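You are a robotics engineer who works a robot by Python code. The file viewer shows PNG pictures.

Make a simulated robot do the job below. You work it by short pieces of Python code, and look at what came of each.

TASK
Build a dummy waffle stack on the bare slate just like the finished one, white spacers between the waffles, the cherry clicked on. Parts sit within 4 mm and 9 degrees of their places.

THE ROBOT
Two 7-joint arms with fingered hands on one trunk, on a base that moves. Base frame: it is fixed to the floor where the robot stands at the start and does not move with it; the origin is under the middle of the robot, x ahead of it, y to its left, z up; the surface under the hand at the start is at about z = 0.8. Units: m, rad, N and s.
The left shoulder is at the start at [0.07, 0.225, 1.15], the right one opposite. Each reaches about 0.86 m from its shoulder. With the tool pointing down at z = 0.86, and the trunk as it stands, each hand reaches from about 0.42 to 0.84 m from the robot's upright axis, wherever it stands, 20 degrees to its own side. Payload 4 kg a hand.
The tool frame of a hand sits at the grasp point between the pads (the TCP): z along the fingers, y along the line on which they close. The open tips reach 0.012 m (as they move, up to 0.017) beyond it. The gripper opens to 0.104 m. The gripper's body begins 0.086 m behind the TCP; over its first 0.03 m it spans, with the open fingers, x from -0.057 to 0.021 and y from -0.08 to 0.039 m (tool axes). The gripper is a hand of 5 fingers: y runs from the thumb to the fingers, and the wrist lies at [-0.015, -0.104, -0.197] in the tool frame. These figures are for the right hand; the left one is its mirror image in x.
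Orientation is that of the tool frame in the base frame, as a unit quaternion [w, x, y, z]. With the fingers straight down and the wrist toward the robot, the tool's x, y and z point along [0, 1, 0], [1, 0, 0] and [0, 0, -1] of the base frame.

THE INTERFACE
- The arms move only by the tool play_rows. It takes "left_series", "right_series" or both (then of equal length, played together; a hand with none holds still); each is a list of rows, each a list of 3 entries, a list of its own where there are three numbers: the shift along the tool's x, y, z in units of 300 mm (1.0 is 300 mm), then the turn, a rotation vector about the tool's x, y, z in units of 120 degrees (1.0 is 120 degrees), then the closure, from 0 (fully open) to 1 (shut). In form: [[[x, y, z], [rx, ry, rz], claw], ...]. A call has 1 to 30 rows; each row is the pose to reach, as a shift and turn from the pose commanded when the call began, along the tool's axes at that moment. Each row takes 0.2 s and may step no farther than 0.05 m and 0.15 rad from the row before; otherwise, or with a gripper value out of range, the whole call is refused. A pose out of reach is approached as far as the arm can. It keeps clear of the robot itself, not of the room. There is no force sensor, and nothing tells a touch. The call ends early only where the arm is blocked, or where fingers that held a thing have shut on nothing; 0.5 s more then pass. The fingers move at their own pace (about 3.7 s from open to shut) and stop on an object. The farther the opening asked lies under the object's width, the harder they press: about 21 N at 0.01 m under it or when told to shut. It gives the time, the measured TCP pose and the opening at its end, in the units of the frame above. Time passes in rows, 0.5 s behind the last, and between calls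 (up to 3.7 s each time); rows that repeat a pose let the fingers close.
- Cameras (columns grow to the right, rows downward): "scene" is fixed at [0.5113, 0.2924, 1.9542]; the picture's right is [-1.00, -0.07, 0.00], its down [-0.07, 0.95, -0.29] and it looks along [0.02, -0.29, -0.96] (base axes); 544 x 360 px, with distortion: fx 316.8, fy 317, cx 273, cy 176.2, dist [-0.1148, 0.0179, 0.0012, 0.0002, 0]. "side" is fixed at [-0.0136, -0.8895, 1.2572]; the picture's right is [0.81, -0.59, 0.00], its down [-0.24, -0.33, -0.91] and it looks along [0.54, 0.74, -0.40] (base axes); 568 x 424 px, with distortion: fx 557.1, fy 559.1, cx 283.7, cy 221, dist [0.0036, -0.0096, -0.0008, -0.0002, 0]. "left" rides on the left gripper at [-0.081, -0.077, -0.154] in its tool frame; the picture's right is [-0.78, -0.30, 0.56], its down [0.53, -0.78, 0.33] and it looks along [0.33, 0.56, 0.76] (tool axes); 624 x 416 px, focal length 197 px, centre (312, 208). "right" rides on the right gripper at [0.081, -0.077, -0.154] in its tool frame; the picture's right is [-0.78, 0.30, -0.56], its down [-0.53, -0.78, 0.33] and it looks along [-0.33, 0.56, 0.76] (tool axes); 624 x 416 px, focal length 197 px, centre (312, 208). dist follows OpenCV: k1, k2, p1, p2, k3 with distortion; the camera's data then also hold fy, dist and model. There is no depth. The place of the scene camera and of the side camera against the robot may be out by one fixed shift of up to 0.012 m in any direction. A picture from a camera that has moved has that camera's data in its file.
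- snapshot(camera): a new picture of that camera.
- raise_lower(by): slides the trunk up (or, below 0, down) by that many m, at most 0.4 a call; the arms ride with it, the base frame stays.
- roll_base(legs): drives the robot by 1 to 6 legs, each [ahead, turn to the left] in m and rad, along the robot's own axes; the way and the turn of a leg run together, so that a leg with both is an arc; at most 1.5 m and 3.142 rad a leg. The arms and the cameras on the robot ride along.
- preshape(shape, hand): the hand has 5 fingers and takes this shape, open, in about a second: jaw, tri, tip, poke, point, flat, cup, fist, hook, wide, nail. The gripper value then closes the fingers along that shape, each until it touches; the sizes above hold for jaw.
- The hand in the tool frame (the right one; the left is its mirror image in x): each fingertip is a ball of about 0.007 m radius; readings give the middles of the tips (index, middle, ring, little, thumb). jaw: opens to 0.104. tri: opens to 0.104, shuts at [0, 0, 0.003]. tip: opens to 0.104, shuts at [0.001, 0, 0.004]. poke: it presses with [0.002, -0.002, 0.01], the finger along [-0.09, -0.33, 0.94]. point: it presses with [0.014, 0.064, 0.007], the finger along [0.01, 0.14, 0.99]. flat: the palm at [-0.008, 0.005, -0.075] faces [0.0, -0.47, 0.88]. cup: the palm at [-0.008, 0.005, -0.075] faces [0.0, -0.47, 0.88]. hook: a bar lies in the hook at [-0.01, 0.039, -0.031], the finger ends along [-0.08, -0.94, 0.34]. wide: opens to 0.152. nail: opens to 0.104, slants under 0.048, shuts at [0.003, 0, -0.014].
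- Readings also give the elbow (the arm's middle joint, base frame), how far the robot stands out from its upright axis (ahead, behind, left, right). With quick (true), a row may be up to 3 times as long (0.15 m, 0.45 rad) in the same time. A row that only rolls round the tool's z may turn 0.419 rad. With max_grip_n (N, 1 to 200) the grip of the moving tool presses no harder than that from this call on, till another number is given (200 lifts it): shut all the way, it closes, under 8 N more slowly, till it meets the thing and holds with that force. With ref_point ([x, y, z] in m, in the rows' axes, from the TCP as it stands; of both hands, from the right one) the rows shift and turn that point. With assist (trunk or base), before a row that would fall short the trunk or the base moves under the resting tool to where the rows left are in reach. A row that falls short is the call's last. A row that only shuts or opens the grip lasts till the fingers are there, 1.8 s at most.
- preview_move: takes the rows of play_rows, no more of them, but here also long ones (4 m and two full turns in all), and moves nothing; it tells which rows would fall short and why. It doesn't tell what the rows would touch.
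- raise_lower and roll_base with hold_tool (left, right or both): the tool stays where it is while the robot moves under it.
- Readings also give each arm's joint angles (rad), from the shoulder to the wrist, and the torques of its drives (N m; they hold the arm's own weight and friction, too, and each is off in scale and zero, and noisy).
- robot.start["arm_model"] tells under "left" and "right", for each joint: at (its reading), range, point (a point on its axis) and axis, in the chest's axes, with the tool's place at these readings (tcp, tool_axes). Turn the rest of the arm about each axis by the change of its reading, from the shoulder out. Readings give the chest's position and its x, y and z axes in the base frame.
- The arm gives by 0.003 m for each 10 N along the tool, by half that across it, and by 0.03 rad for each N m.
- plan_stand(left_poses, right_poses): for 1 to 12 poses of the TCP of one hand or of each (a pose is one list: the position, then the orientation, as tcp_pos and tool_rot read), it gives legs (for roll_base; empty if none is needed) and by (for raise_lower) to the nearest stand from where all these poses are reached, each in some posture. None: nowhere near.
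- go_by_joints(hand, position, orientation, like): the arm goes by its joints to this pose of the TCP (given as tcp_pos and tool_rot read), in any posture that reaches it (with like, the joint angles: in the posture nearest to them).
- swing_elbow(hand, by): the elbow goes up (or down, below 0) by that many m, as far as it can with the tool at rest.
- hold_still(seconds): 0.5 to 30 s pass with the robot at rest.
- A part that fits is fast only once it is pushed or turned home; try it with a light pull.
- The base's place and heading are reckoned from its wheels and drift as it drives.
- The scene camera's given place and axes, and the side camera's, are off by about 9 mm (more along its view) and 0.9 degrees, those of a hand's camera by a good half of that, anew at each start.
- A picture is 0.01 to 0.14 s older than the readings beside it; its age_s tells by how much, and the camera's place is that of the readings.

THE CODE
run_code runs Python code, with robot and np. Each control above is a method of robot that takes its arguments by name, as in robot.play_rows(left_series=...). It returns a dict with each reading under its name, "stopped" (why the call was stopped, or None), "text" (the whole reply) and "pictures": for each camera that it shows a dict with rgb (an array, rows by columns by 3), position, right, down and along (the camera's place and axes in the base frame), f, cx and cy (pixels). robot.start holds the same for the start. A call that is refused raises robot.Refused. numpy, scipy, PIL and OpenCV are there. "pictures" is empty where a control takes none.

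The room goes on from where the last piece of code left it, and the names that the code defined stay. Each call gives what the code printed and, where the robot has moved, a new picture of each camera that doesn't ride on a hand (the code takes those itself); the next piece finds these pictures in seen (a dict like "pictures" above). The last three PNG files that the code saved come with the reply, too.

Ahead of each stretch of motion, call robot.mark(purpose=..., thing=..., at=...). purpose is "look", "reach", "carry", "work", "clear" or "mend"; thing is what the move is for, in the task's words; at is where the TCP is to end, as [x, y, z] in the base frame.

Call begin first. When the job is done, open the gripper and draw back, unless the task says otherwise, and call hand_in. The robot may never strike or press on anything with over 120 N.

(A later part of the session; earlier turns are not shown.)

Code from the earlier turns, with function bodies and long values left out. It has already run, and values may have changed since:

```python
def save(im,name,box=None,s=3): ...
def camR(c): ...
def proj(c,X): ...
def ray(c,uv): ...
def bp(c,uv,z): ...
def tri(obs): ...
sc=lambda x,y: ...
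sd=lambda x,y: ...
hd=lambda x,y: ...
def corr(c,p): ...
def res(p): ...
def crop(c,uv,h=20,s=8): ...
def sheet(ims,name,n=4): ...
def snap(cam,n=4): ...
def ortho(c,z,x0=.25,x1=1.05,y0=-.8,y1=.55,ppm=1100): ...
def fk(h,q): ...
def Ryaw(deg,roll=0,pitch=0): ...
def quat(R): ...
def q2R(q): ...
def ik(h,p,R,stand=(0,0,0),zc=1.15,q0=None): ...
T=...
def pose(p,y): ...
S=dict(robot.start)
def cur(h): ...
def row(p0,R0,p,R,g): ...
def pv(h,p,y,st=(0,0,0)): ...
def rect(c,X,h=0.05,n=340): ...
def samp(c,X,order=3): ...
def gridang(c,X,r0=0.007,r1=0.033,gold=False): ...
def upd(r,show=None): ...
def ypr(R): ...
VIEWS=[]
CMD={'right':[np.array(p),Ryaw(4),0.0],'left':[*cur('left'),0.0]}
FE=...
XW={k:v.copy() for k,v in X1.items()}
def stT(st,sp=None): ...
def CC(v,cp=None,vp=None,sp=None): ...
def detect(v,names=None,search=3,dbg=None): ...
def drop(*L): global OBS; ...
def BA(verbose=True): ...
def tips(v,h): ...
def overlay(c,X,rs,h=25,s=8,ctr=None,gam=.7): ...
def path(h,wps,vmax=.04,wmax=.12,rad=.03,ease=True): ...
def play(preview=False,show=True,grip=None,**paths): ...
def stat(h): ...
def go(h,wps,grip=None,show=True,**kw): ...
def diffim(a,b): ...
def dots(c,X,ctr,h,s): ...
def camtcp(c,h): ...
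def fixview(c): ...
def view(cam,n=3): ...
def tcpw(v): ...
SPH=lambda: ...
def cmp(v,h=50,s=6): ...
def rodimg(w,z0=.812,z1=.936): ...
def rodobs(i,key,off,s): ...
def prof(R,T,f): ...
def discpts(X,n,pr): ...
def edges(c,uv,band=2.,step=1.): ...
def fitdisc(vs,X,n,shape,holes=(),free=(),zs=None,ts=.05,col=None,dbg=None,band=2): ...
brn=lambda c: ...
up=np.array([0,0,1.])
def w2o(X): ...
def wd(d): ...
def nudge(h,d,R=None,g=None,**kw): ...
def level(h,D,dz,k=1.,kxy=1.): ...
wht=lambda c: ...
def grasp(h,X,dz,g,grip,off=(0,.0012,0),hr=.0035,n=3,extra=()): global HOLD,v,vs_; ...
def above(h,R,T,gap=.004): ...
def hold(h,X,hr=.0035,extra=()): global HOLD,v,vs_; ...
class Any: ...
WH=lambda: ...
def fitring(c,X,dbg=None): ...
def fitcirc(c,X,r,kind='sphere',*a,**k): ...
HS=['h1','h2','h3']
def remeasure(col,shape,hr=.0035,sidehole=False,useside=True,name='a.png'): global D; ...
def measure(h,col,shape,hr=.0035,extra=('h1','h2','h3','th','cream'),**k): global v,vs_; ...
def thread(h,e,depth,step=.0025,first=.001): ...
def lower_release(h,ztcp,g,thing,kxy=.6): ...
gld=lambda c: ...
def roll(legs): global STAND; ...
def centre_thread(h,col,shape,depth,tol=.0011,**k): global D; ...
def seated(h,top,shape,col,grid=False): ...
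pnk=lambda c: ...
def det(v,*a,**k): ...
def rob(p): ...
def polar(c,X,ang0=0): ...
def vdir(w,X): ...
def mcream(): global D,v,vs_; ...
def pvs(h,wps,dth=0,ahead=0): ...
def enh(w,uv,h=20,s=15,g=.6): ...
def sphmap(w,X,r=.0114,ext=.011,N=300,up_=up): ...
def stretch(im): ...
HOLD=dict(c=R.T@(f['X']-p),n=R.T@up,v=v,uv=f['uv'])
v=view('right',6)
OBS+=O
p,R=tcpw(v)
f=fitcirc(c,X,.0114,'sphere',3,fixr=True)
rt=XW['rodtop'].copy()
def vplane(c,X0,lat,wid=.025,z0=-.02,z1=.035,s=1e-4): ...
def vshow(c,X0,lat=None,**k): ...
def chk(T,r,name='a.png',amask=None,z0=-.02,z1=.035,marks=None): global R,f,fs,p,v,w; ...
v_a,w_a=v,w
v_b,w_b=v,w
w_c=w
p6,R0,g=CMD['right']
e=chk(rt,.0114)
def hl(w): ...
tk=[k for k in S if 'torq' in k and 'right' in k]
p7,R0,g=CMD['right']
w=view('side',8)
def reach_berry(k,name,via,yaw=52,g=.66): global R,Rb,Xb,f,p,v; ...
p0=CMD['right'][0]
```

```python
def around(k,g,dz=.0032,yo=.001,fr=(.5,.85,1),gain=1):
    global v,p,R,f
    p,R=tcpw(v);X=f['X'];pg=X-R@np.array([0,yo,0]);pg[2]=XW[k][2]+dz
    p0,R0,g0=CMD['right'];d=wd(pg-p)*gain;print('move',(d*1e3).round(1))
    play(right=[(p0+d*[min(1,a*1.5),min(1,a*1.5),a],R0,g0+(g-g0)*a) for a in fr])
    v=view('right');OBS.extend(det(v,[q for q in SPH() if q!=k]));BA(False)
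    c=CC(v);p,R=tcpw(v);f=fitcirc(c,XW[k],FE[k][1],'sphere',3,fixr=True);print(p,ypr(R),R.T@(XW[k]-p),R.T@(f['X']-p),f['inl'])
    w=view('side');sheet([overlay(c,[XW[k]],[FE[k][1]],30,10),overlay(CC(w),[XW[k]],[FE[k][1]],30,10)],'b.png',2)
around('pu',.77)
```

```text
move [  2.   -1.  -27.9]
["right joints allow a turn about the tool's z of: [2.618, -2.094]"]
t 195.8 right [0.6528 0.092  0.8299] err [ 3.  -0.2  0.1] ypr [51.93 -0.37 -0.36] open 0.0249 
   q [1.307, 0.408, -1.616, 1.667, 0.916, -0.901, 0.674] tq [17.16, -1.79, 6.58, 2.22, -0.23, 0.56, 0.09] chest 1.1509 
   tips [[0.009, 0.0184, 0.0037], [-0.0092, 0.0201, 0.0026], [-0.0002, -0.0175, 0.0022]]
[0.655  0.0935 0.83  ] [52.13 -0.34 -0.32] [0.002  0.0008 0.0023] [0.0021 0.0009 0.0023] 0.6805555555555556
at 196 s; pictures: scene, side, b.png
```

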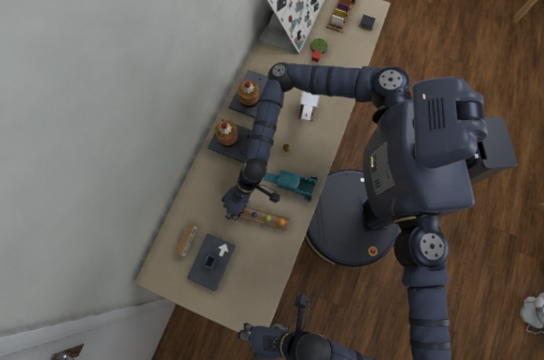

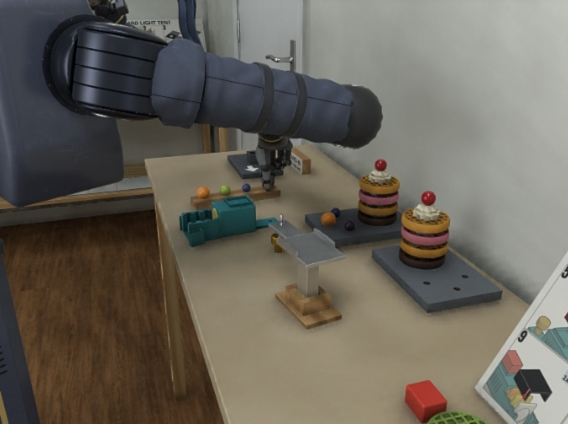

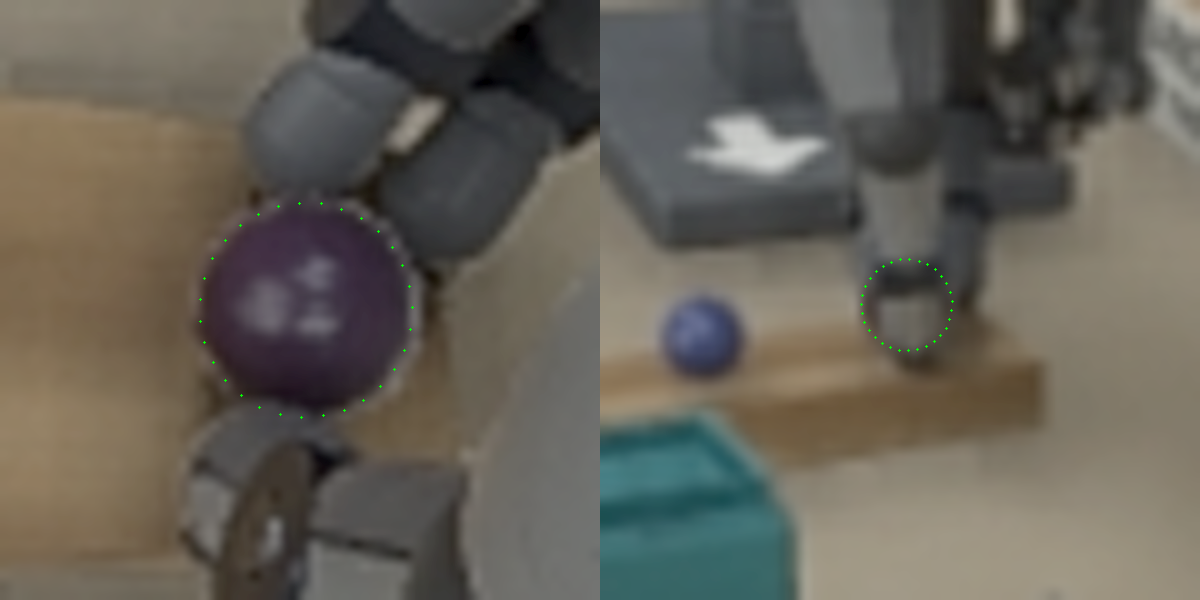

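```python
around('pu',.8,fr=(1,),gain=.8)
```

```text
move [-1.3  1.   0.7]
["right joints allow a turn about the tool's z of: [2.618, -2.094]"]
t 196.4 right [0.6517 0.095  0.8303] err [ 3.3  1.8 -0.2] ypr [51.93 -0.37 -0.36] open 0.0204 
   q [1.307, 0.407, -1.616, 1.672, 0.913, -0.906, 0.681] tq [17.75, -1.94, 6.69, 2.04, -0.24, 0.51, 0.08] chest 1.1509 
   tips [[0.0075, 0.0166, 0.0039], [-0.0095, 0.0174, 0.0043], [-0.0002, -0.0175, 0.0022]]
[0.6535 0.0952 0.8307] [52.19 -0.4  -0.29] [-0.0002  0.0004  0.003 ] [0.0001 0.0007 0.0029] 0.7361111111111112
at 196 s; pictures: scene, side, b.png
```

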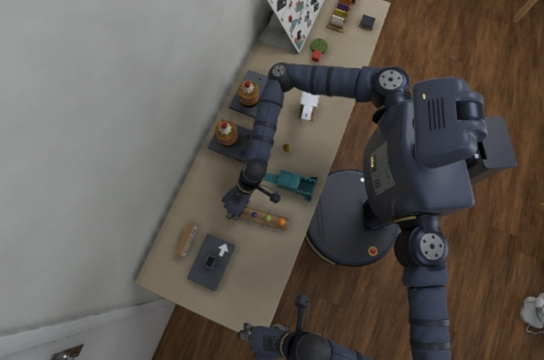

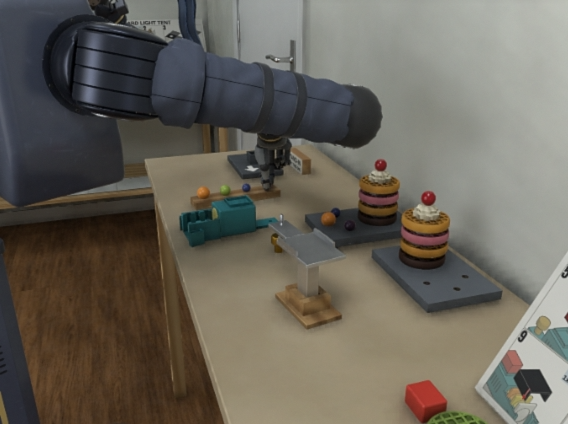

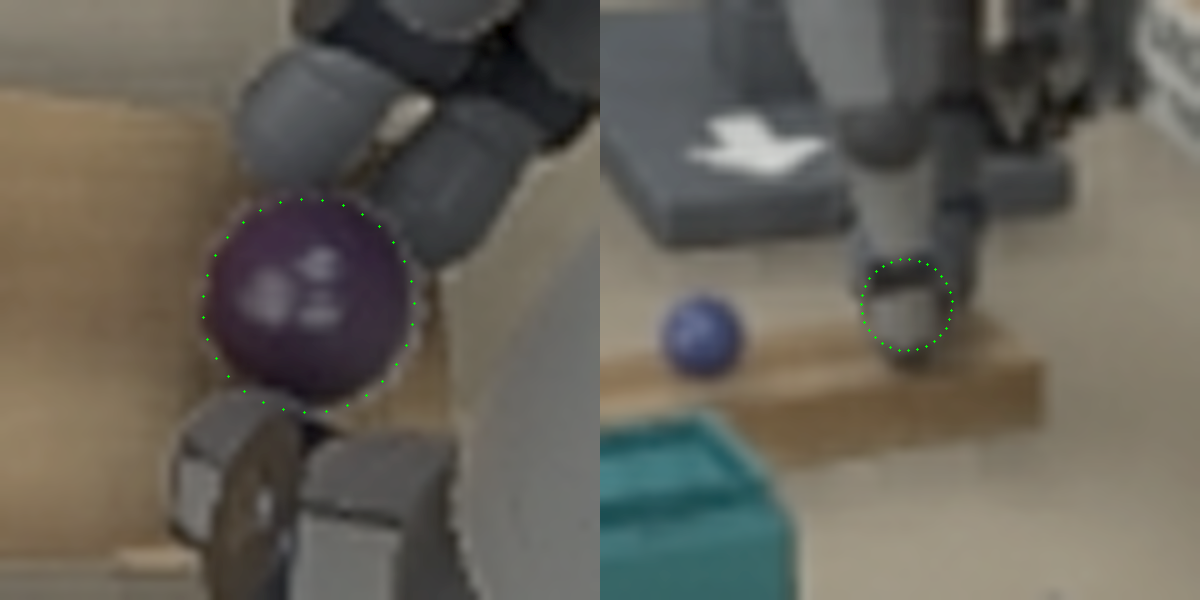

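```python
RAD={'pu':.0105,'bl':.0096,'or':.014}
def take(k,name,hole,g=.93,grip=6):
    global v,w,p,R,f,HOLD
    FE.pop(k);p0,R0,_=CMD['right']
    play(right=[(p0,R0,g)],grip=grip)
    v0=view('right');OBS.extend(det(v0,SPH()));BA(False);c=CC(v0);p,R=tcpw(v0);f=fitcirc(c,XW[k],RAD[k],'sphere',3,fixr=True)
    print('closed: moved',((f['X']-XW[k])*1e3).round(1),'in hand',R.T@(f['X']-p));HOLD=dict(c=R.T@(f['X']-p),n=R.T@up,v=v0,uv=f['uv'])
    assert np.linalg.norm(f['X']-XW[k])<.002 and S['right_opening']>.009
    robot.mark(purpose='carry',thing=name,at=(w2o(XW[hole])+[0,0,RAD[k]+.002]).tolist())
    play(right=[(p0+[0,0,z],R0,g) for z in (.003,.008,.015,.024,.033,.04)])
    v=view('right');w=view('side',10);O=det(v,SPH());OBS.extend(O);BA(False);c=CC(v);p,R=tcpw(v);X=p+R@HOLD['c'];f=fitcirc(c,X,RAD[k],'sphere',3,fixr=True)
    print('lifted: in hand',R.T@(f['X']-p),f['inl']);wl=view('left',10)
    sheet([overlay(c,[X],[RAD[k]],25,10),overlay(CC(w),[X],[RAD[k]],25,10),overlay(CC(wl),[X],[RAD[k]],25,10) if 0<proj(CC(wl),X)[0][0]<624 and 0<proj(CC(wl),X)[0][1]<416 else crop(v0,f['uv'],25,10)],'b.png',3)
take('pu','purple berry','h3')
```

```text
["right joints allow a turn about the tool's z of: [2.618, -2.094]"]
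t 198.0 right [0.6518 0.095  0.8305] err [3.4 1.8 0. ] ypr [51.94 -0.47 -0.32] open 0.0144 
   q [1.307, 0.407, -1.616, 1.672, 0.913, -0.906, 0.681] tq [17.04, -1.33, 6.45, 1.88, -0.15, 0.56, 0.06] chest 1.1509 
   tips [[0.0093, 0.014, 0.0043], [-0.0091, 0.0145, 0.0044], [-0.0001, -0.0146, 0.0027]]
closed: moved [0.1 0.2 0.1] in hand [-0.0002  0.0006  0.0031]
["right joints allow a turn about the tool's z of: [2.793, -2.269]"]
t 199.7 right [0.6523 0.0952 0.8701] err [ 3.9  2.  -0.4] ypr [51.93 -0.37 -0.36] open 0.0144 
   q [1.384, 0.417, -1.593, 1.71, 0.991, -0.956, 0.674] tq [17.92, -1.96, 7.04, 1.24, -0.1, 0.6, 0.01] chest 1.1507 
   tips [[0.0093, 0.014, 0.0043], [-0.0091, 0.0145, 0.0044], [-0.0001, -0.0146, 0.0027]]
lifted: in hand [-0.0002  0.0006  0.0031] 0.625
at 200 s; pictures: scene, side, b.png
```

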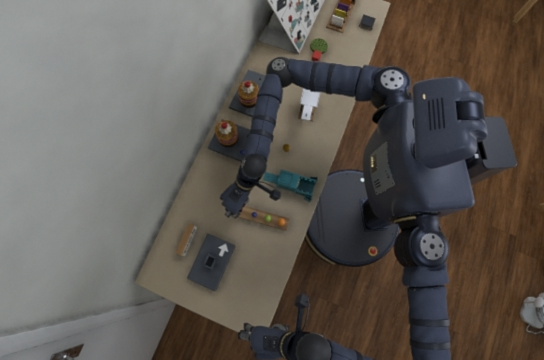

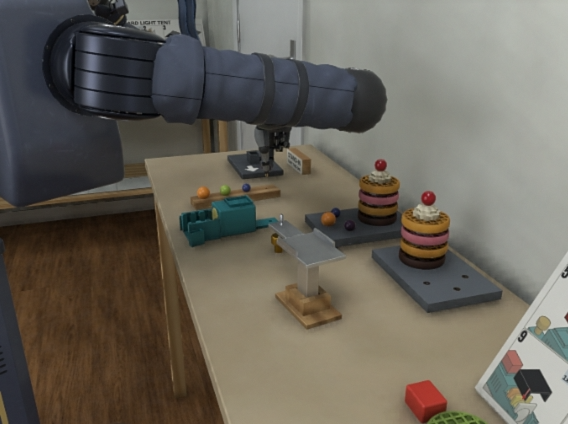

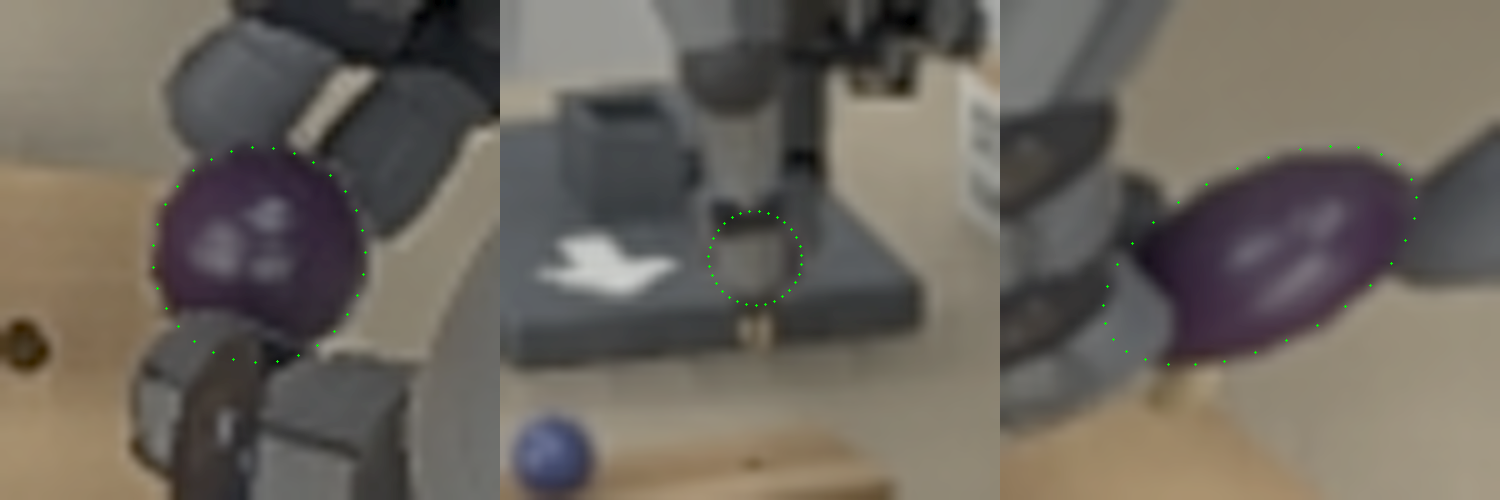

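```python
wl=VIEWS[-1];X=f['X']
sheet([vshow(CC(w),X,z0=-.035,z1=.02),vshow(CC(wl),X,z0=-.035,z1=.02),vshow(CC(v),X,z0=-.035,z1=.02)],'a.png',3)
print(CC(wl)['position']-X,CC(w)['position']-X)
```

```text
[-0.1906  0.2609  0.3092] [-0.6766 -0.9985  0.3882]
at 200 s; pictures: a.png
```

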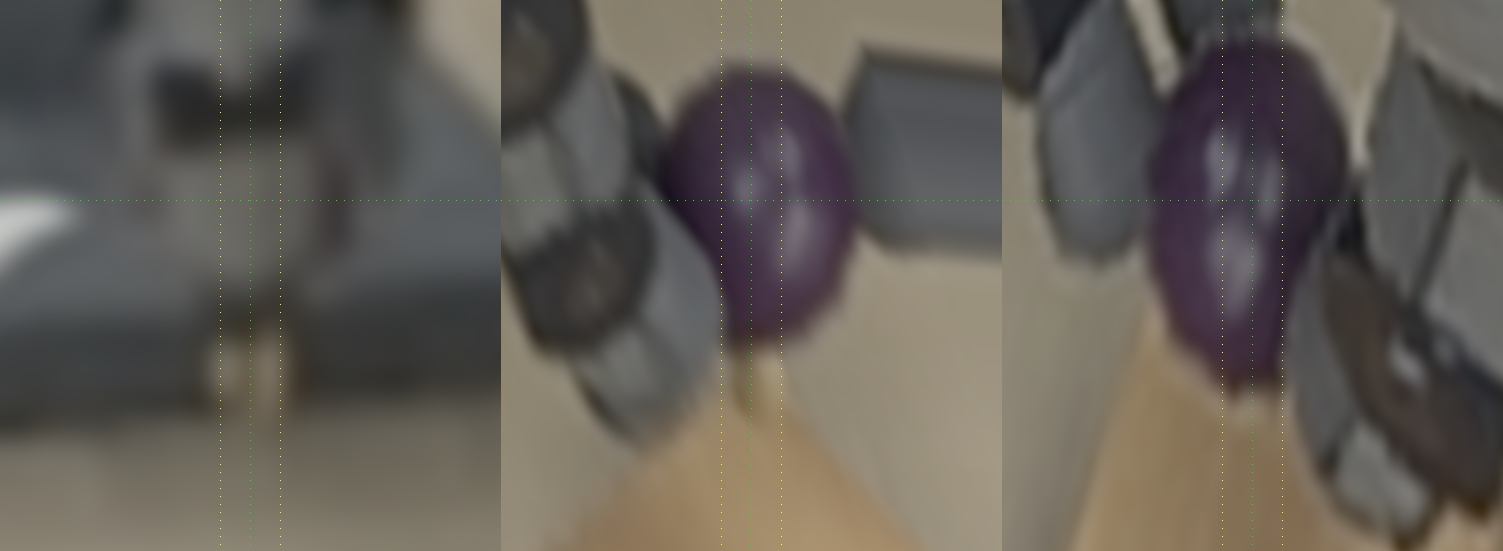

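```python
XW['cherry']=np.array([.667,-.3545,.9302])
def carry(k,hole,yaw,via,gap=.006,off=(.0045,.0005,-.001)):
    global e,T
    Rp=Ryaw(yaw);T=XW[hole].copy();tg=w2o(T+[0,0,RAD[k]+.0115+gap])-Rp@HOLD['c']-np.array(off);p0=CMD['right'][0]
    go('right',[(p0+[-.005,-.03,.06],Ryaw(48),None)]+via+[(tg+[0,0,.06],Rp,None),(tg,Rp,None)],rad=.035)
    e=chk(T,RAD[k],z0=-.01,z1=.045)
carry('pu','h3',-10,[((.585,-.15,.985),Ryaw(22),None),((.585,-.37,.975),Ryaw(-3),None),((.65,-.445,.95),Ryaw(-10),None)])
dbg=[];O=det(v,HS+SPH(),dbg=dbg);sheet(dbg,'c.png',4)
sheet([crop(v,(312,240),100,3),crop(w,(460,230),100,3)],'b.png',2)
```

```text
["right joints allow a turn about the tool's z of: [2.443, -3.316]"]
t 204.3 right [ 0.6744 -0.436   0.8509] err [ 5.8  1.3 -0.2] ypr [-9.66 -0.4   0.11] open 0.0139 
   q [1.297, 1.541, -1.618, 1.866, 0.925, -0.798, 0.944] tq [7.64, 3.05, 6.3, 0.86, -0.33, 0.53, 0.1] chest 1.1513 
   tips [[0.0093, 0.014, 0.0043], [-0.009, 0.0151, 0.0023], [-0.0001, -0.0146, 0.0027]]
in hand [-0.2  0.2  3.3] inl 0.74 rel [ 1.2  0.9 28.6] side lat -0.22 (hand -0.07 ) side z 28.5 abs z 0.8476
at 204 s; pictures: scene, side, a.png, c.png, b.png
```

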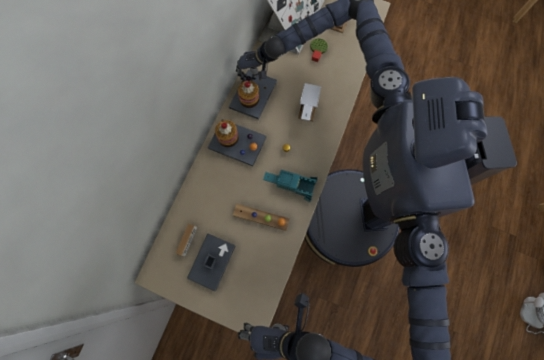

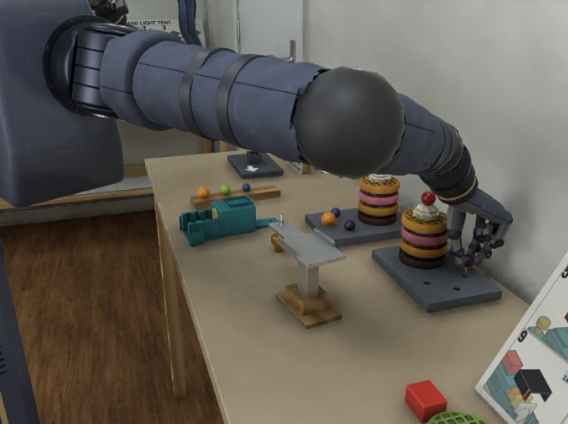

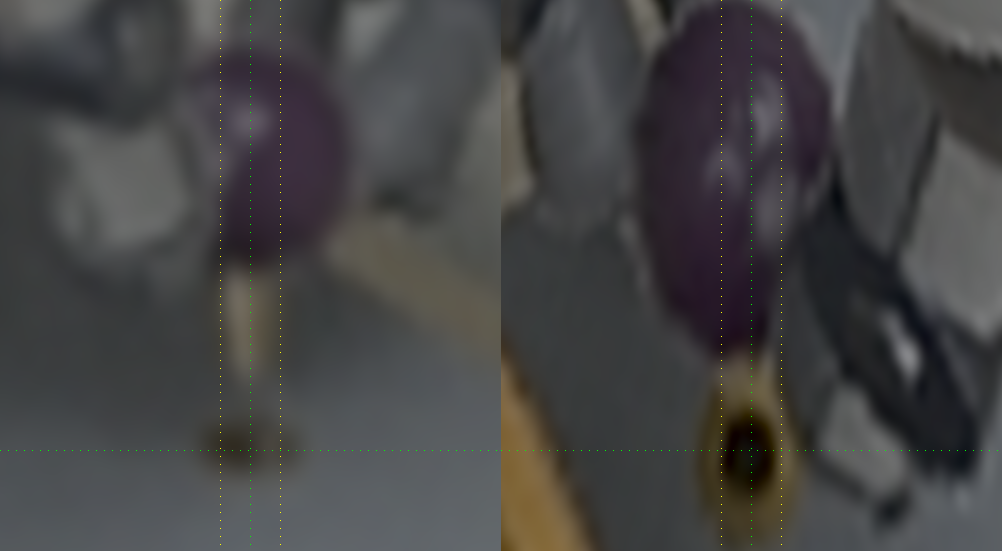

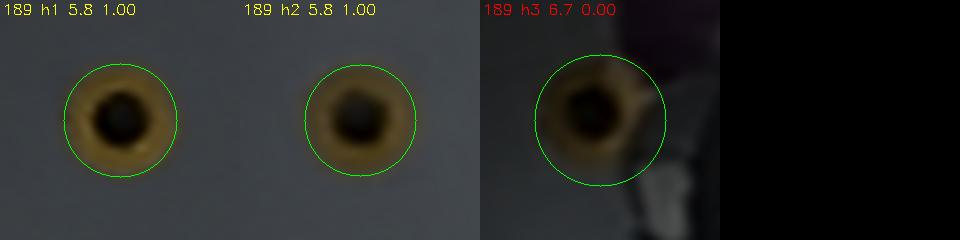

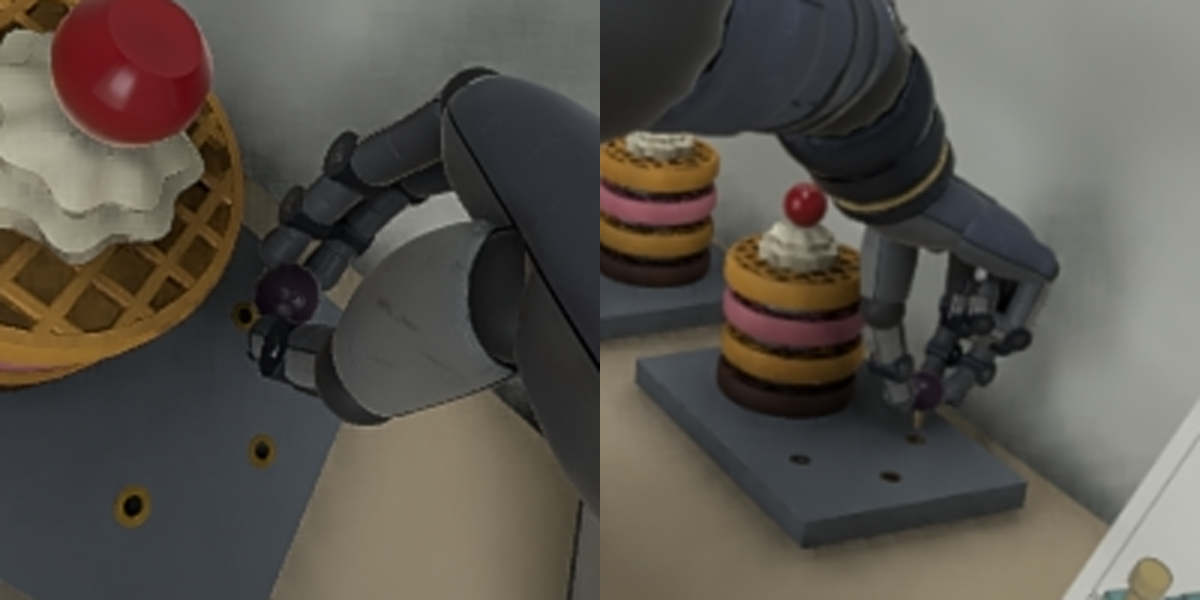

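```python
thread('right',np.array([.0004,.0003]),.011,step=.0025,first=.0015)
e=chk(T,RAD['pu'],z0=-.01,z1=.045)
```

```text
["right joints allow a turn about the tool's z of: [2.443, -0.349]"]
t 205.5 right [ 0.6746 -0.4357  0.8382] err [ 6.4  1.9 -1.9] ypr [-9.66 -0.4   0.11] open 0.0139 
   q [1.274, 1.531, -1.63, 1.852, 0.897, -0.77, 0.97] tq [8.14, 2.69, 6.43, 0.54, -0.26, 0.5, 0.04] chest 1.1513 
   tips [[0.0093, 0.014, 0.0043], [-0.0086, 0.0145, 0.0024], [-0.0001, -0.0146, 0.0027]]
in hand [-0.2  0.2  3.4] inl 0.5 rel [ 0.4  1.2 16.8] side lat -0.6 (hand -0.8 ) side z 16.8 abs z 0.8357
at 206 s; pictures: scene, side, a.png
```

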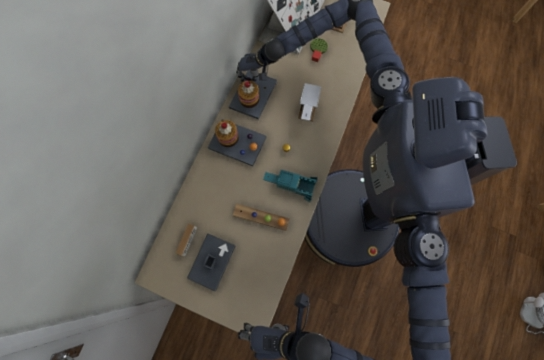

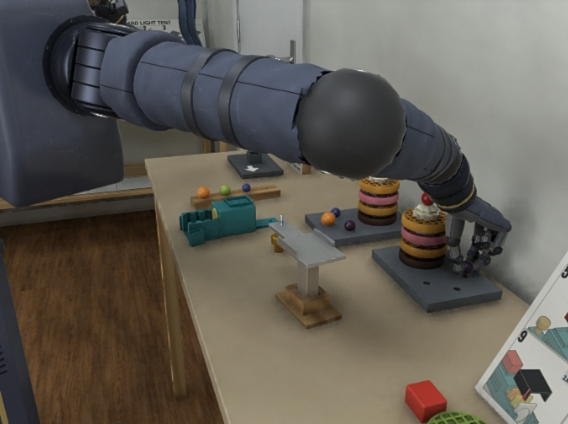

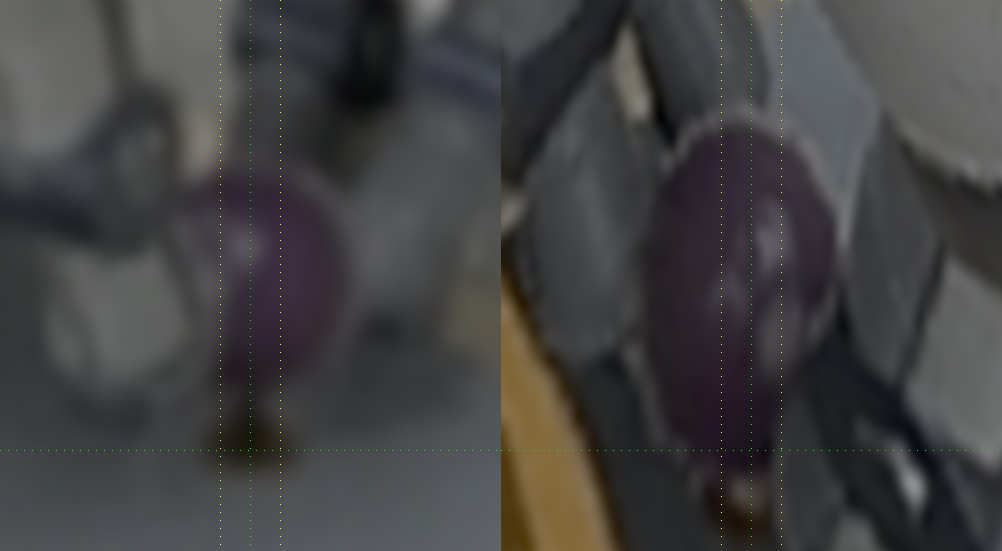

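```python
thread('right',np.array([.0003,.0007]),.009,step=.002,first=.0015)
e=chk(T,RAD['pu'],z0=-.01,z1=.045)
```

```text
["right joints allow a turn about the tool's z of: [2.443, -0.349]"]
t 206.8 right [ 0.6748 -0.4383  0.8315] err [ 6.9 -0.   0.4] ypr [-9.73 -0.65  0.05] open 0.0139 
   q [1.258, 1.524, -1.637, 1.84, 0.88, -0.745, 0.984] tq [6.8, 2.82, 5.26, -0.24, -0.33, 0.29, -0.03] chest 1.1503 
   tips [[0.0093, 0.014, 0.0043], [-0.0086, 0.0145, 0.0024], [0.0001, -0.0162, 0.0029]]
in hand [-0.1  1.1  2.9] inl 0.36 rel [ 1.2 -0.5  9.9] side lat 0.49 (hand 1.09 ) side z 9.2 abs z 0.8289
at 207 s; pictures: scene, side, a.png
```

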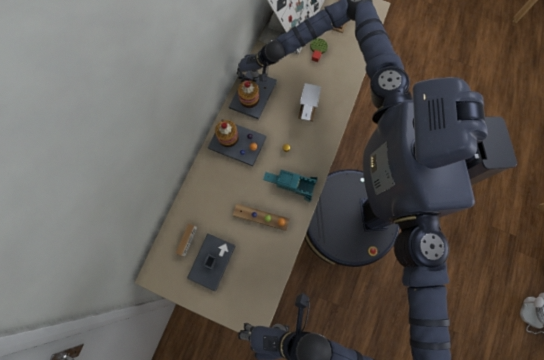

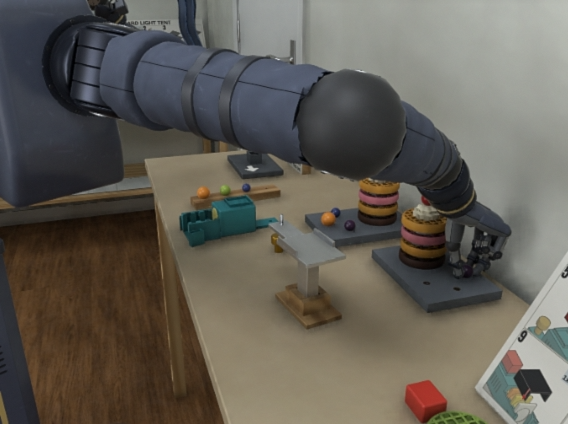

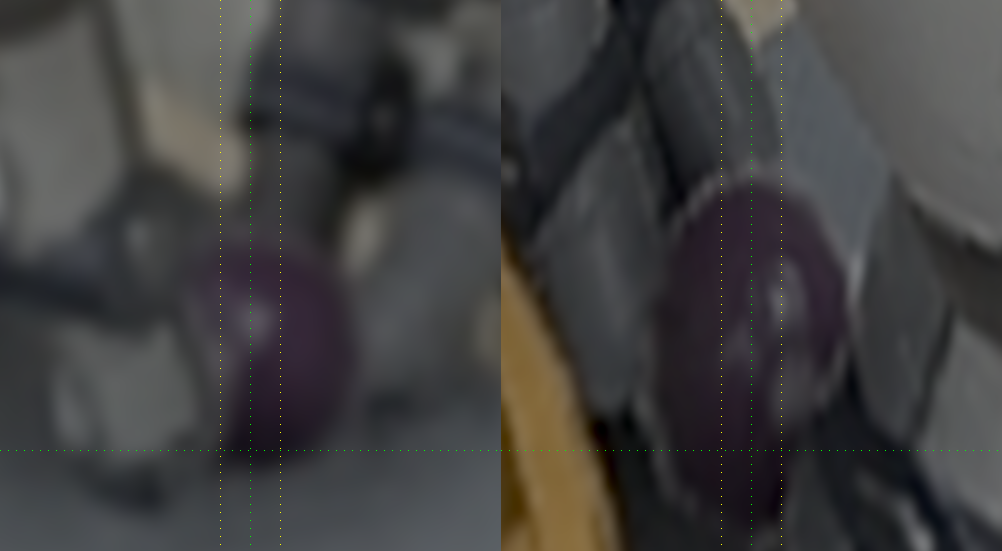

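```python
p0,R0,g=CMD['right']
robot.mark(purpose='clear',thing='purple berry',at=(p0+[0,0,.08]).tolist())
play(right=[(p0,R0,.72)]);print(S['right_opening']);assert S['right_opening']>.025
reach_berry('bl','blue berry',[(p0+[0,0,.08],None,None),((.65,-.445,.96),Ryaw(-10),None),((.585,-.37,.975),Ryaw(-3),None),((.58,-.15,.97),Ryaw(22),None)],g=.69)
w=view('side',8);sheet([overlay(CC(w),[XW['h3']+[0,0,.0096],XW['cherry']],[.0105,.0114],70,6)],'c.png',1)
```

```text
["right joints allow a turn about the tool's z of: [2.443, -0.349]"]
t 208.3 right [ 0.6734 -0.4377  0.8293] err [ 5.5  0.6 -1.8] ypr [-9.82 -0.4   0.12] open 0.031 
   q [1.257, 1.522, -1.639, 1.838, 0.878, -0.745, 0.986] tq [7.72, 3.08, 6.07, 0.67, -0.32, 0.52, 0.1] chest 1.1503 
   tips [[0.0088, 0.0197, 0.0029], [-0.0083, 0.0198, 0.0033], [0.0016, -0.0208, 0.0017]]
0.031
["right joints allow a turn about the tool's z of: [2.443, -3.316]"]
t 213.1 right [0.6029 0.1048 0.8563] err [ 3.7  1.6 -0.5] ypr [52.3   0.03 -0.25] open 0.032 
   q [1.353, 0.398, -1.627, 1.838, 0.869, -1.016, 0.836] tq [16.2, -1.5, 6.57, 1.91, -0.35, 0.57, 0.1] chest 1.1517 
   tips [[0.0097, 0.0223, 0.0042], [-0.008, 0.0229, 0.0045], [-0.0001, -0.0239, 0.0029]]
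['or', 'bl', 'gr']
[0.6047 0.1048 0.856 ] [52.45 -0.01 -0.27] [0.0002 0.0004 0.0292] [0.0002 0.0003 0.0292]
at 213 s; pictures: scene, side, a.png, b.png, c.png
```

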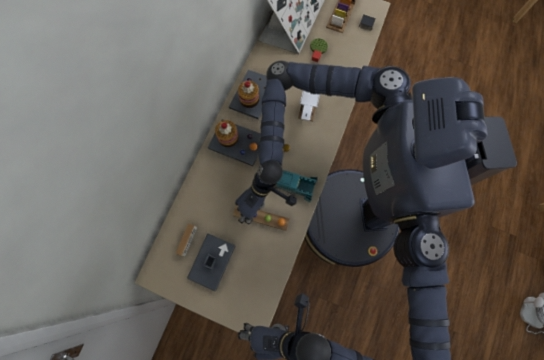

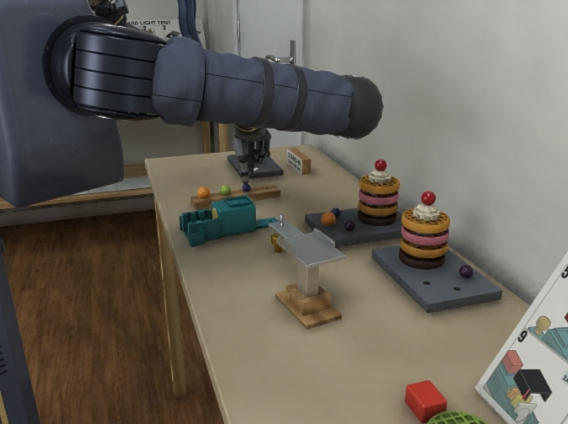

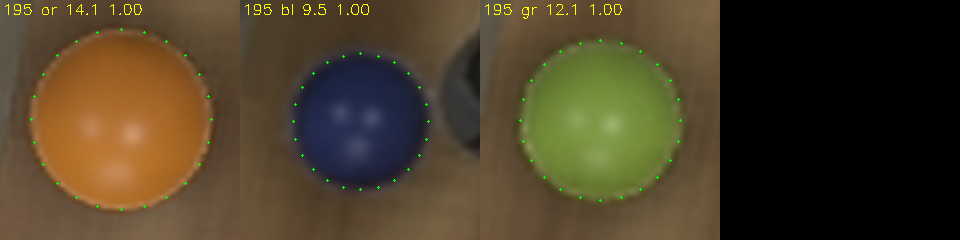

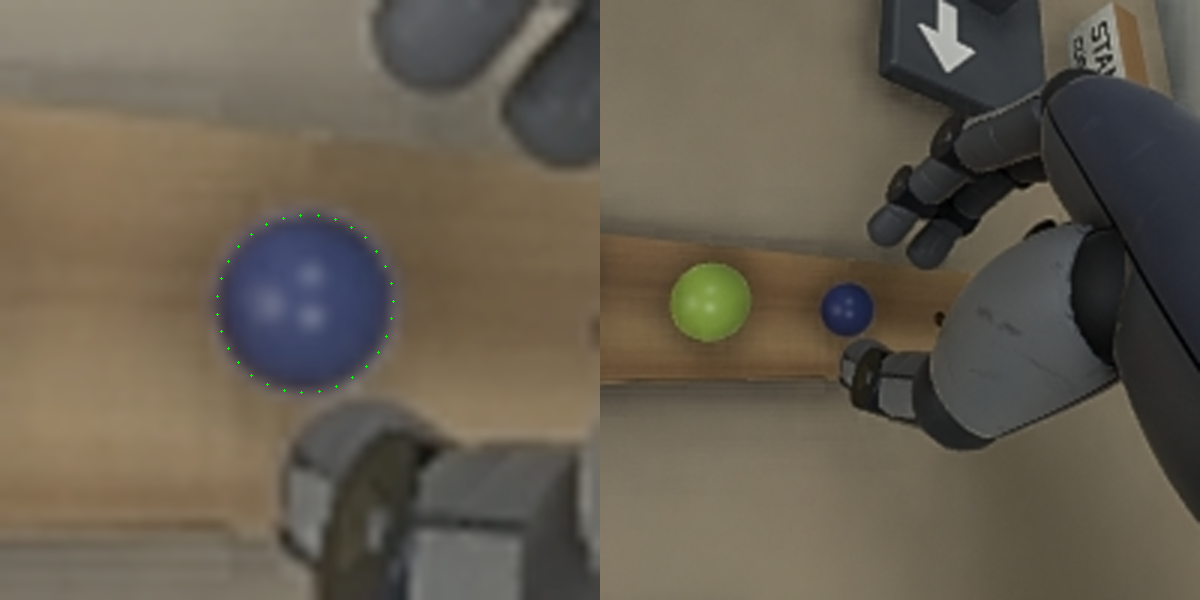

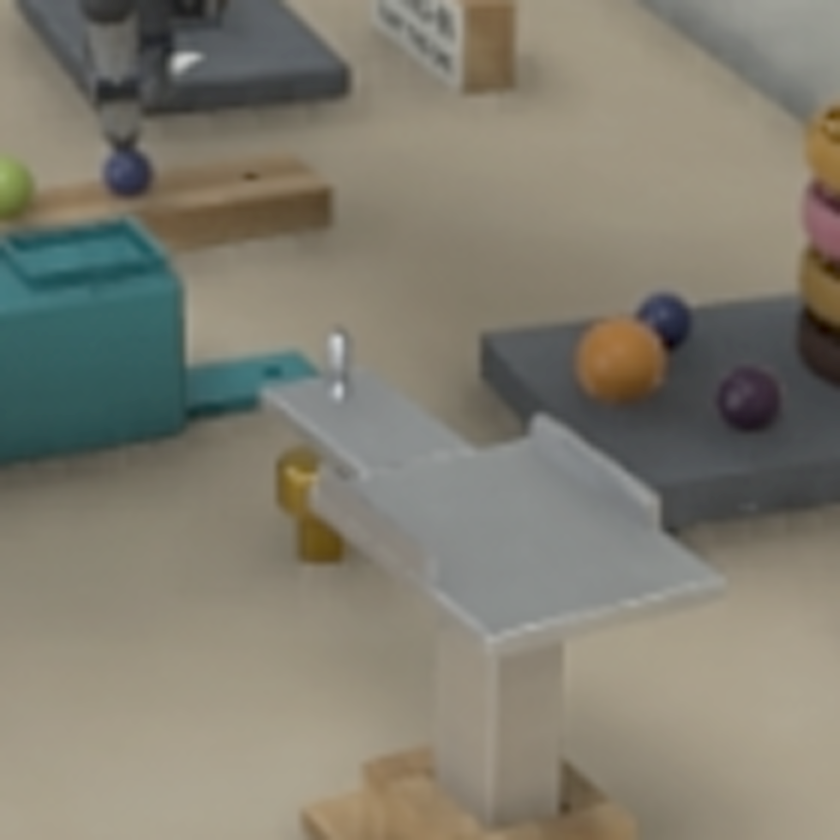

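```python
FE.pop('h3')
around('bl',.8,yo=.0006,gain=1)
```

```text
move [ -0.2  -0.1 -26. ]
["right joints allow a turn about the tool's z of: [2.443, -3.142]"]
t 214.2 right [0.6044 0.1029 0.8307] err [ 5.5 -0.2 -0.2] ypr [52.19 -0.11 -0.33] open 0.0227 
   q [1.318, 0.396, -1.663, 1.813, 0.819, -0.972, 0.85] tq [16.49, -1.69, 6.56, 2.09, -0.27, 0.46, 0.07] chest 1.1521 
   tips [[0.0087, 0.0159, 0.0043], [-0.0095, 0.0183, 0.0026], [0.0001, -0.0167, 0.0017]]
[0.605  0.1036 0.8305] [52.39 -0.07 -0.29] [0.0011 0.0011 0.0037] [0.0012 0.0014 0.0036] 0.6805555555555556
at 214 s; pictures: scene, side, b.png
```

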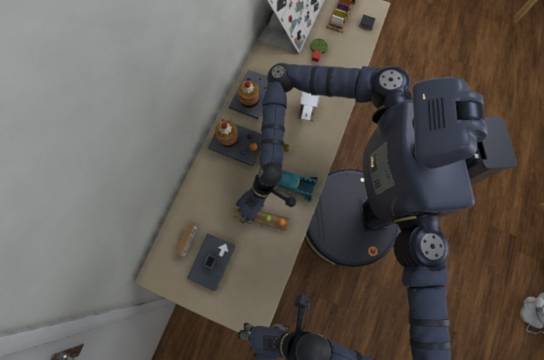

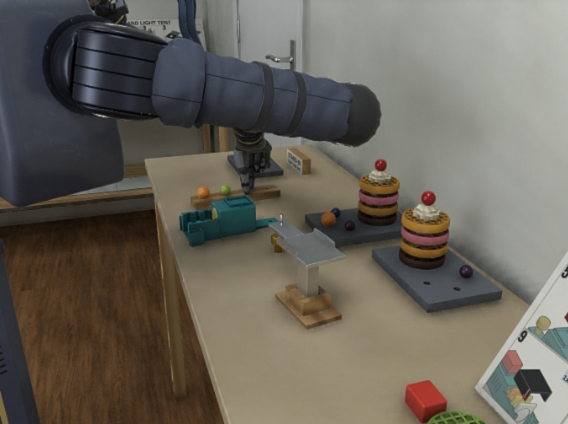

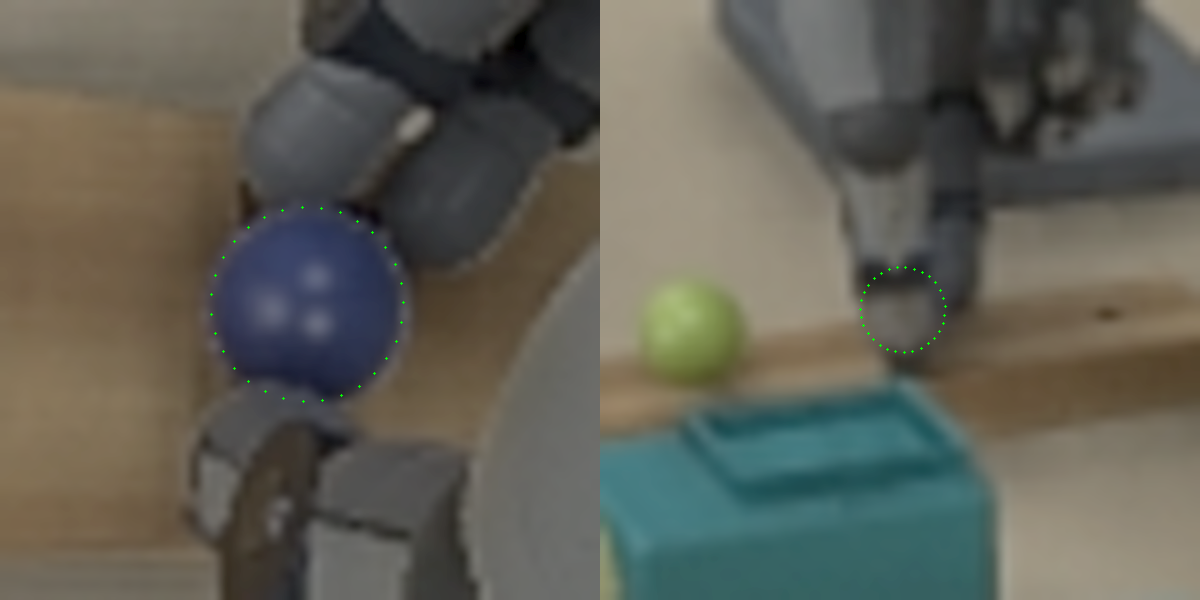

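```python
around('bl',.835,yo=.0006,fr=(1,),gain=.65)
ih=R.T@(f['X']-p)
if abs(ih[0])<.0008 and abs(ih[1]-.0006)<.001:
    take('bl','blue berry','h1',g=.96);wl=VIEWS[-1];X=f['X']
    sheet([vshow(CC(w),X,z0=-.035,z1=.02),vshow(CC(wl),X,z0=-.035,z1=.02),vshow(CC(v),X,z0=-.035,z1=.02)],'a.png',3)
```

```text
move [-0.3  0.9 -0.3]
["right joints allow a turn about the tool's z of: [2.443, -3.142]"]
t 215.1 right [0.6028 0.1052 0.8288] err [ 4.2  1.3 -1.7] ypr [52.19 -0.11 -0.33] open 0.0153 
   q [1.316, 0.393, -1.663, 1.812, 0.815, -0.974, 0.852] tq [16.84, -1.17, 6.52, 1.79, -0.22, 0.57, 0.02] chest 1.1521 
   tips [[0.0097, 0.0148, 0.004], [-0.0099, 0.0156, 0.004], [0.0003, -0.0178, 0.0034]]
[0.6043 0.1047 0.8297] [52.35 -0.09 -0.3 ] [-0.0001  0.0008  0.0029] [0.0001 0.0012 0.0027] 0.6944444444444444
["right joints allow a turn about the tool's z of: [2.443, -3.142]"]
t 216.2 right [0.6029 0.1051 0.829 ] err [ 4.3  1.2 -1.5] ypr [52.19 -0.11 -0.33] open 0.0121 
   q [1.316, 0.393, -1.663, 1.812, 0.815, -0.972, 0.852] tq [16.23, -1.51, 6.54, 1.97, -0.27, 0.51, 0.06] chest 1.1521 
   tips [[0.0092, 0.014, 0.0044], [-0.0087, 0.0127, 0.0041], [-0.0002, -0.0147, 0.0026]]
closed: moved [0.5 0.2 0.4] in hand [-0.      0.0012  0.0026]
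["right joints allow a turn about the tool's z of: [2.443, -3.316]"]
t 218.0 right [0.6012 0.1034 0.8705] err [ 2.6 -0.5 -0. ] ypr [52.19 -0.11 -0.33] open 0.0121 
   q [1.375, 0.401, -1.616, 1.859, 0.892, -1.037, 0.843] tq [16.04, -2.06, 6.39, 1.37, -0.34, 0.58, 0.08] chest 1.1521 
   tips [[0.0092, 0.014, 0.0044], [-0.0087, 0.0127, 0.0041], [-0.0002, -0.0147, 0.0026]]
lifted: in hand [-0.      0.0007  0.0029] 0.5277777777777778
at 218 s; pictures: scene, side, b.png, a.png
```

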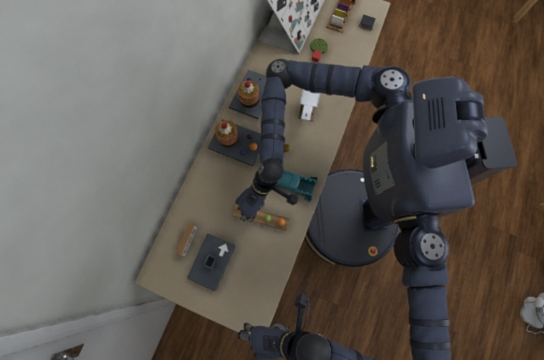

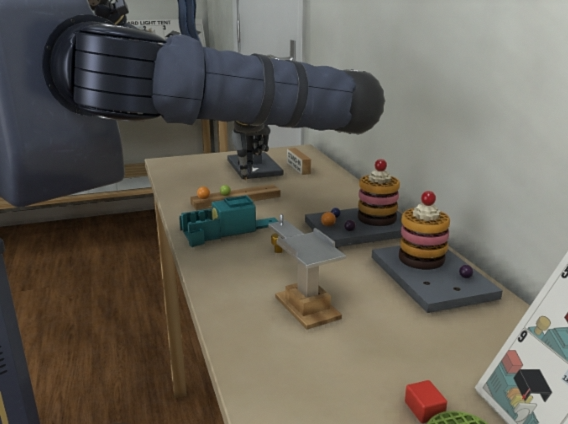

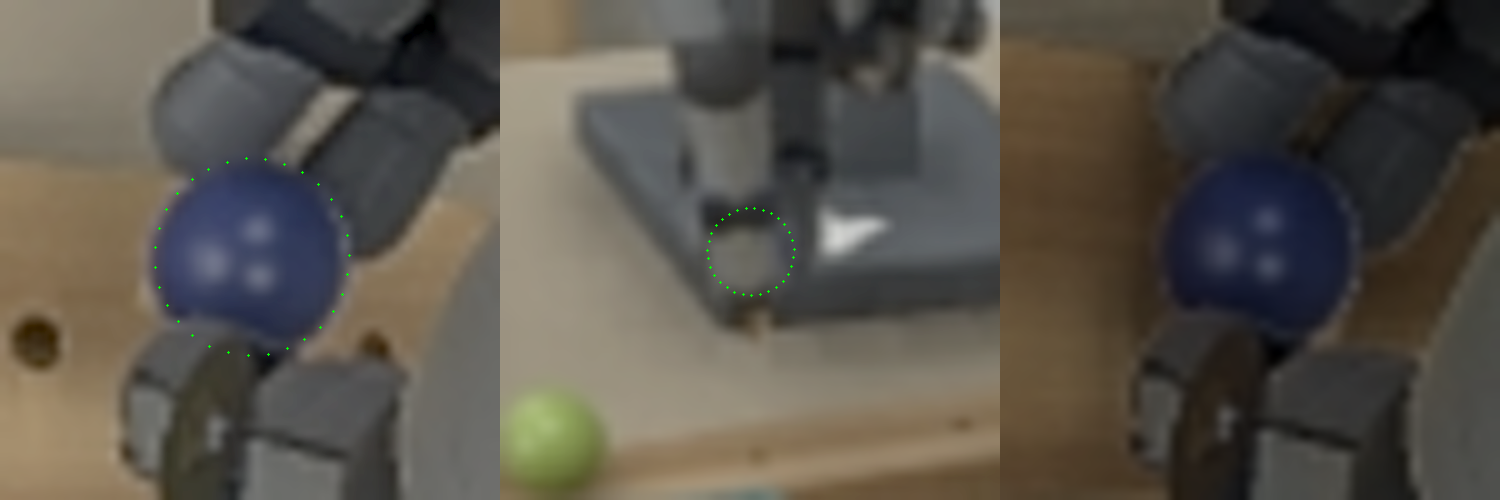

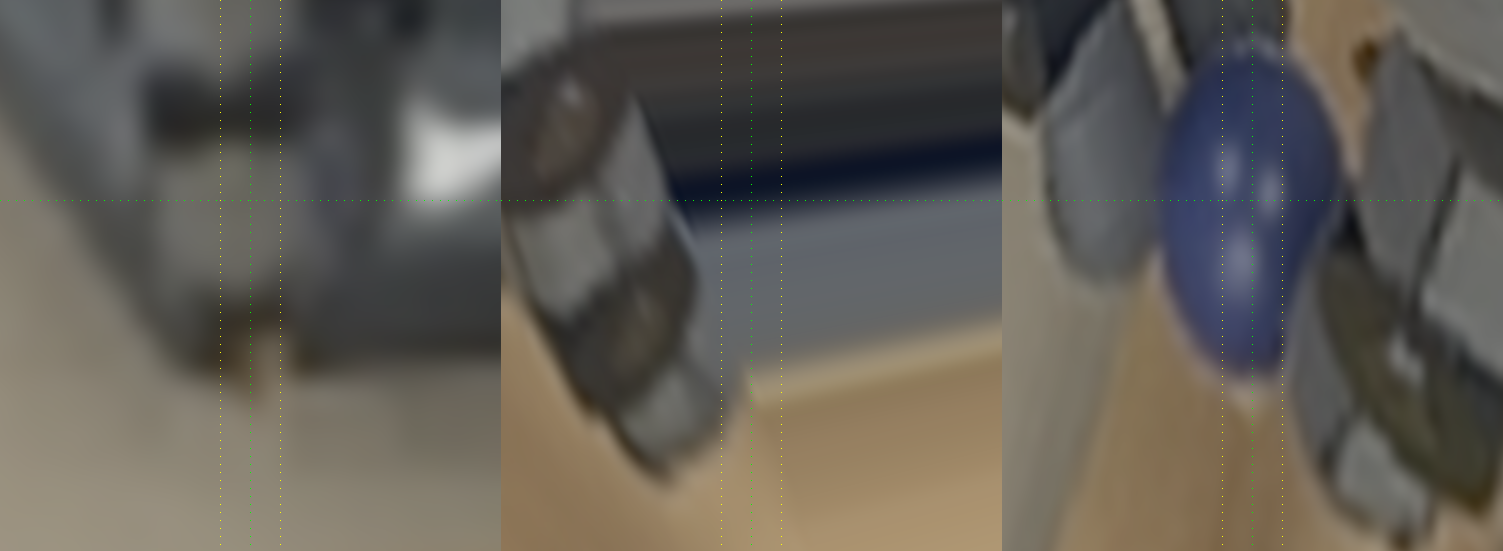

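```python
HOLD['c']=R.T@(f['X']-p)
carry('bl','h1',-25,[((.565,-.15,.97),Ryaw(18),None),((.565,-.36,.955),Ryaw(-16),None)],off=(.0058,.0012,-.001))
sheet([crop(v,(312,240),100,3),crop(w,(430,230),100,3)],'b.png',2)
```

```text
["right joints allow a turn about the tool's z of: [1.92, -0.698]"]
t 222.6 right [ 0.6073 -0.4157  0.8478] err [ 6.3 -0.2 -2.1] ypr [-24.5   -0.5    0.36] open 0.0129 
   q [1.22, 1.63, -1.613, 2.152, 0.674, -1.031, 1.433] tq [6.61, 3.6, 5.73, 1.28, -0.42, 0.11, 0.05] chest 1.152 
   tips [[0.0092, 0.014, 0.0044], [-0.0084, 0.0122, 0.0036], [-0.0002, -0.0147, 0.0026]]
in hand [-0.2  0.8  2.7] inl 0.72 rel [ 0.7 -1.1 27. ] side lat 0.57 (hand 1.35 ) side z 27.4 abs z 0.8459
at 223 s; pictures: scene, side, a.png, b.png
```

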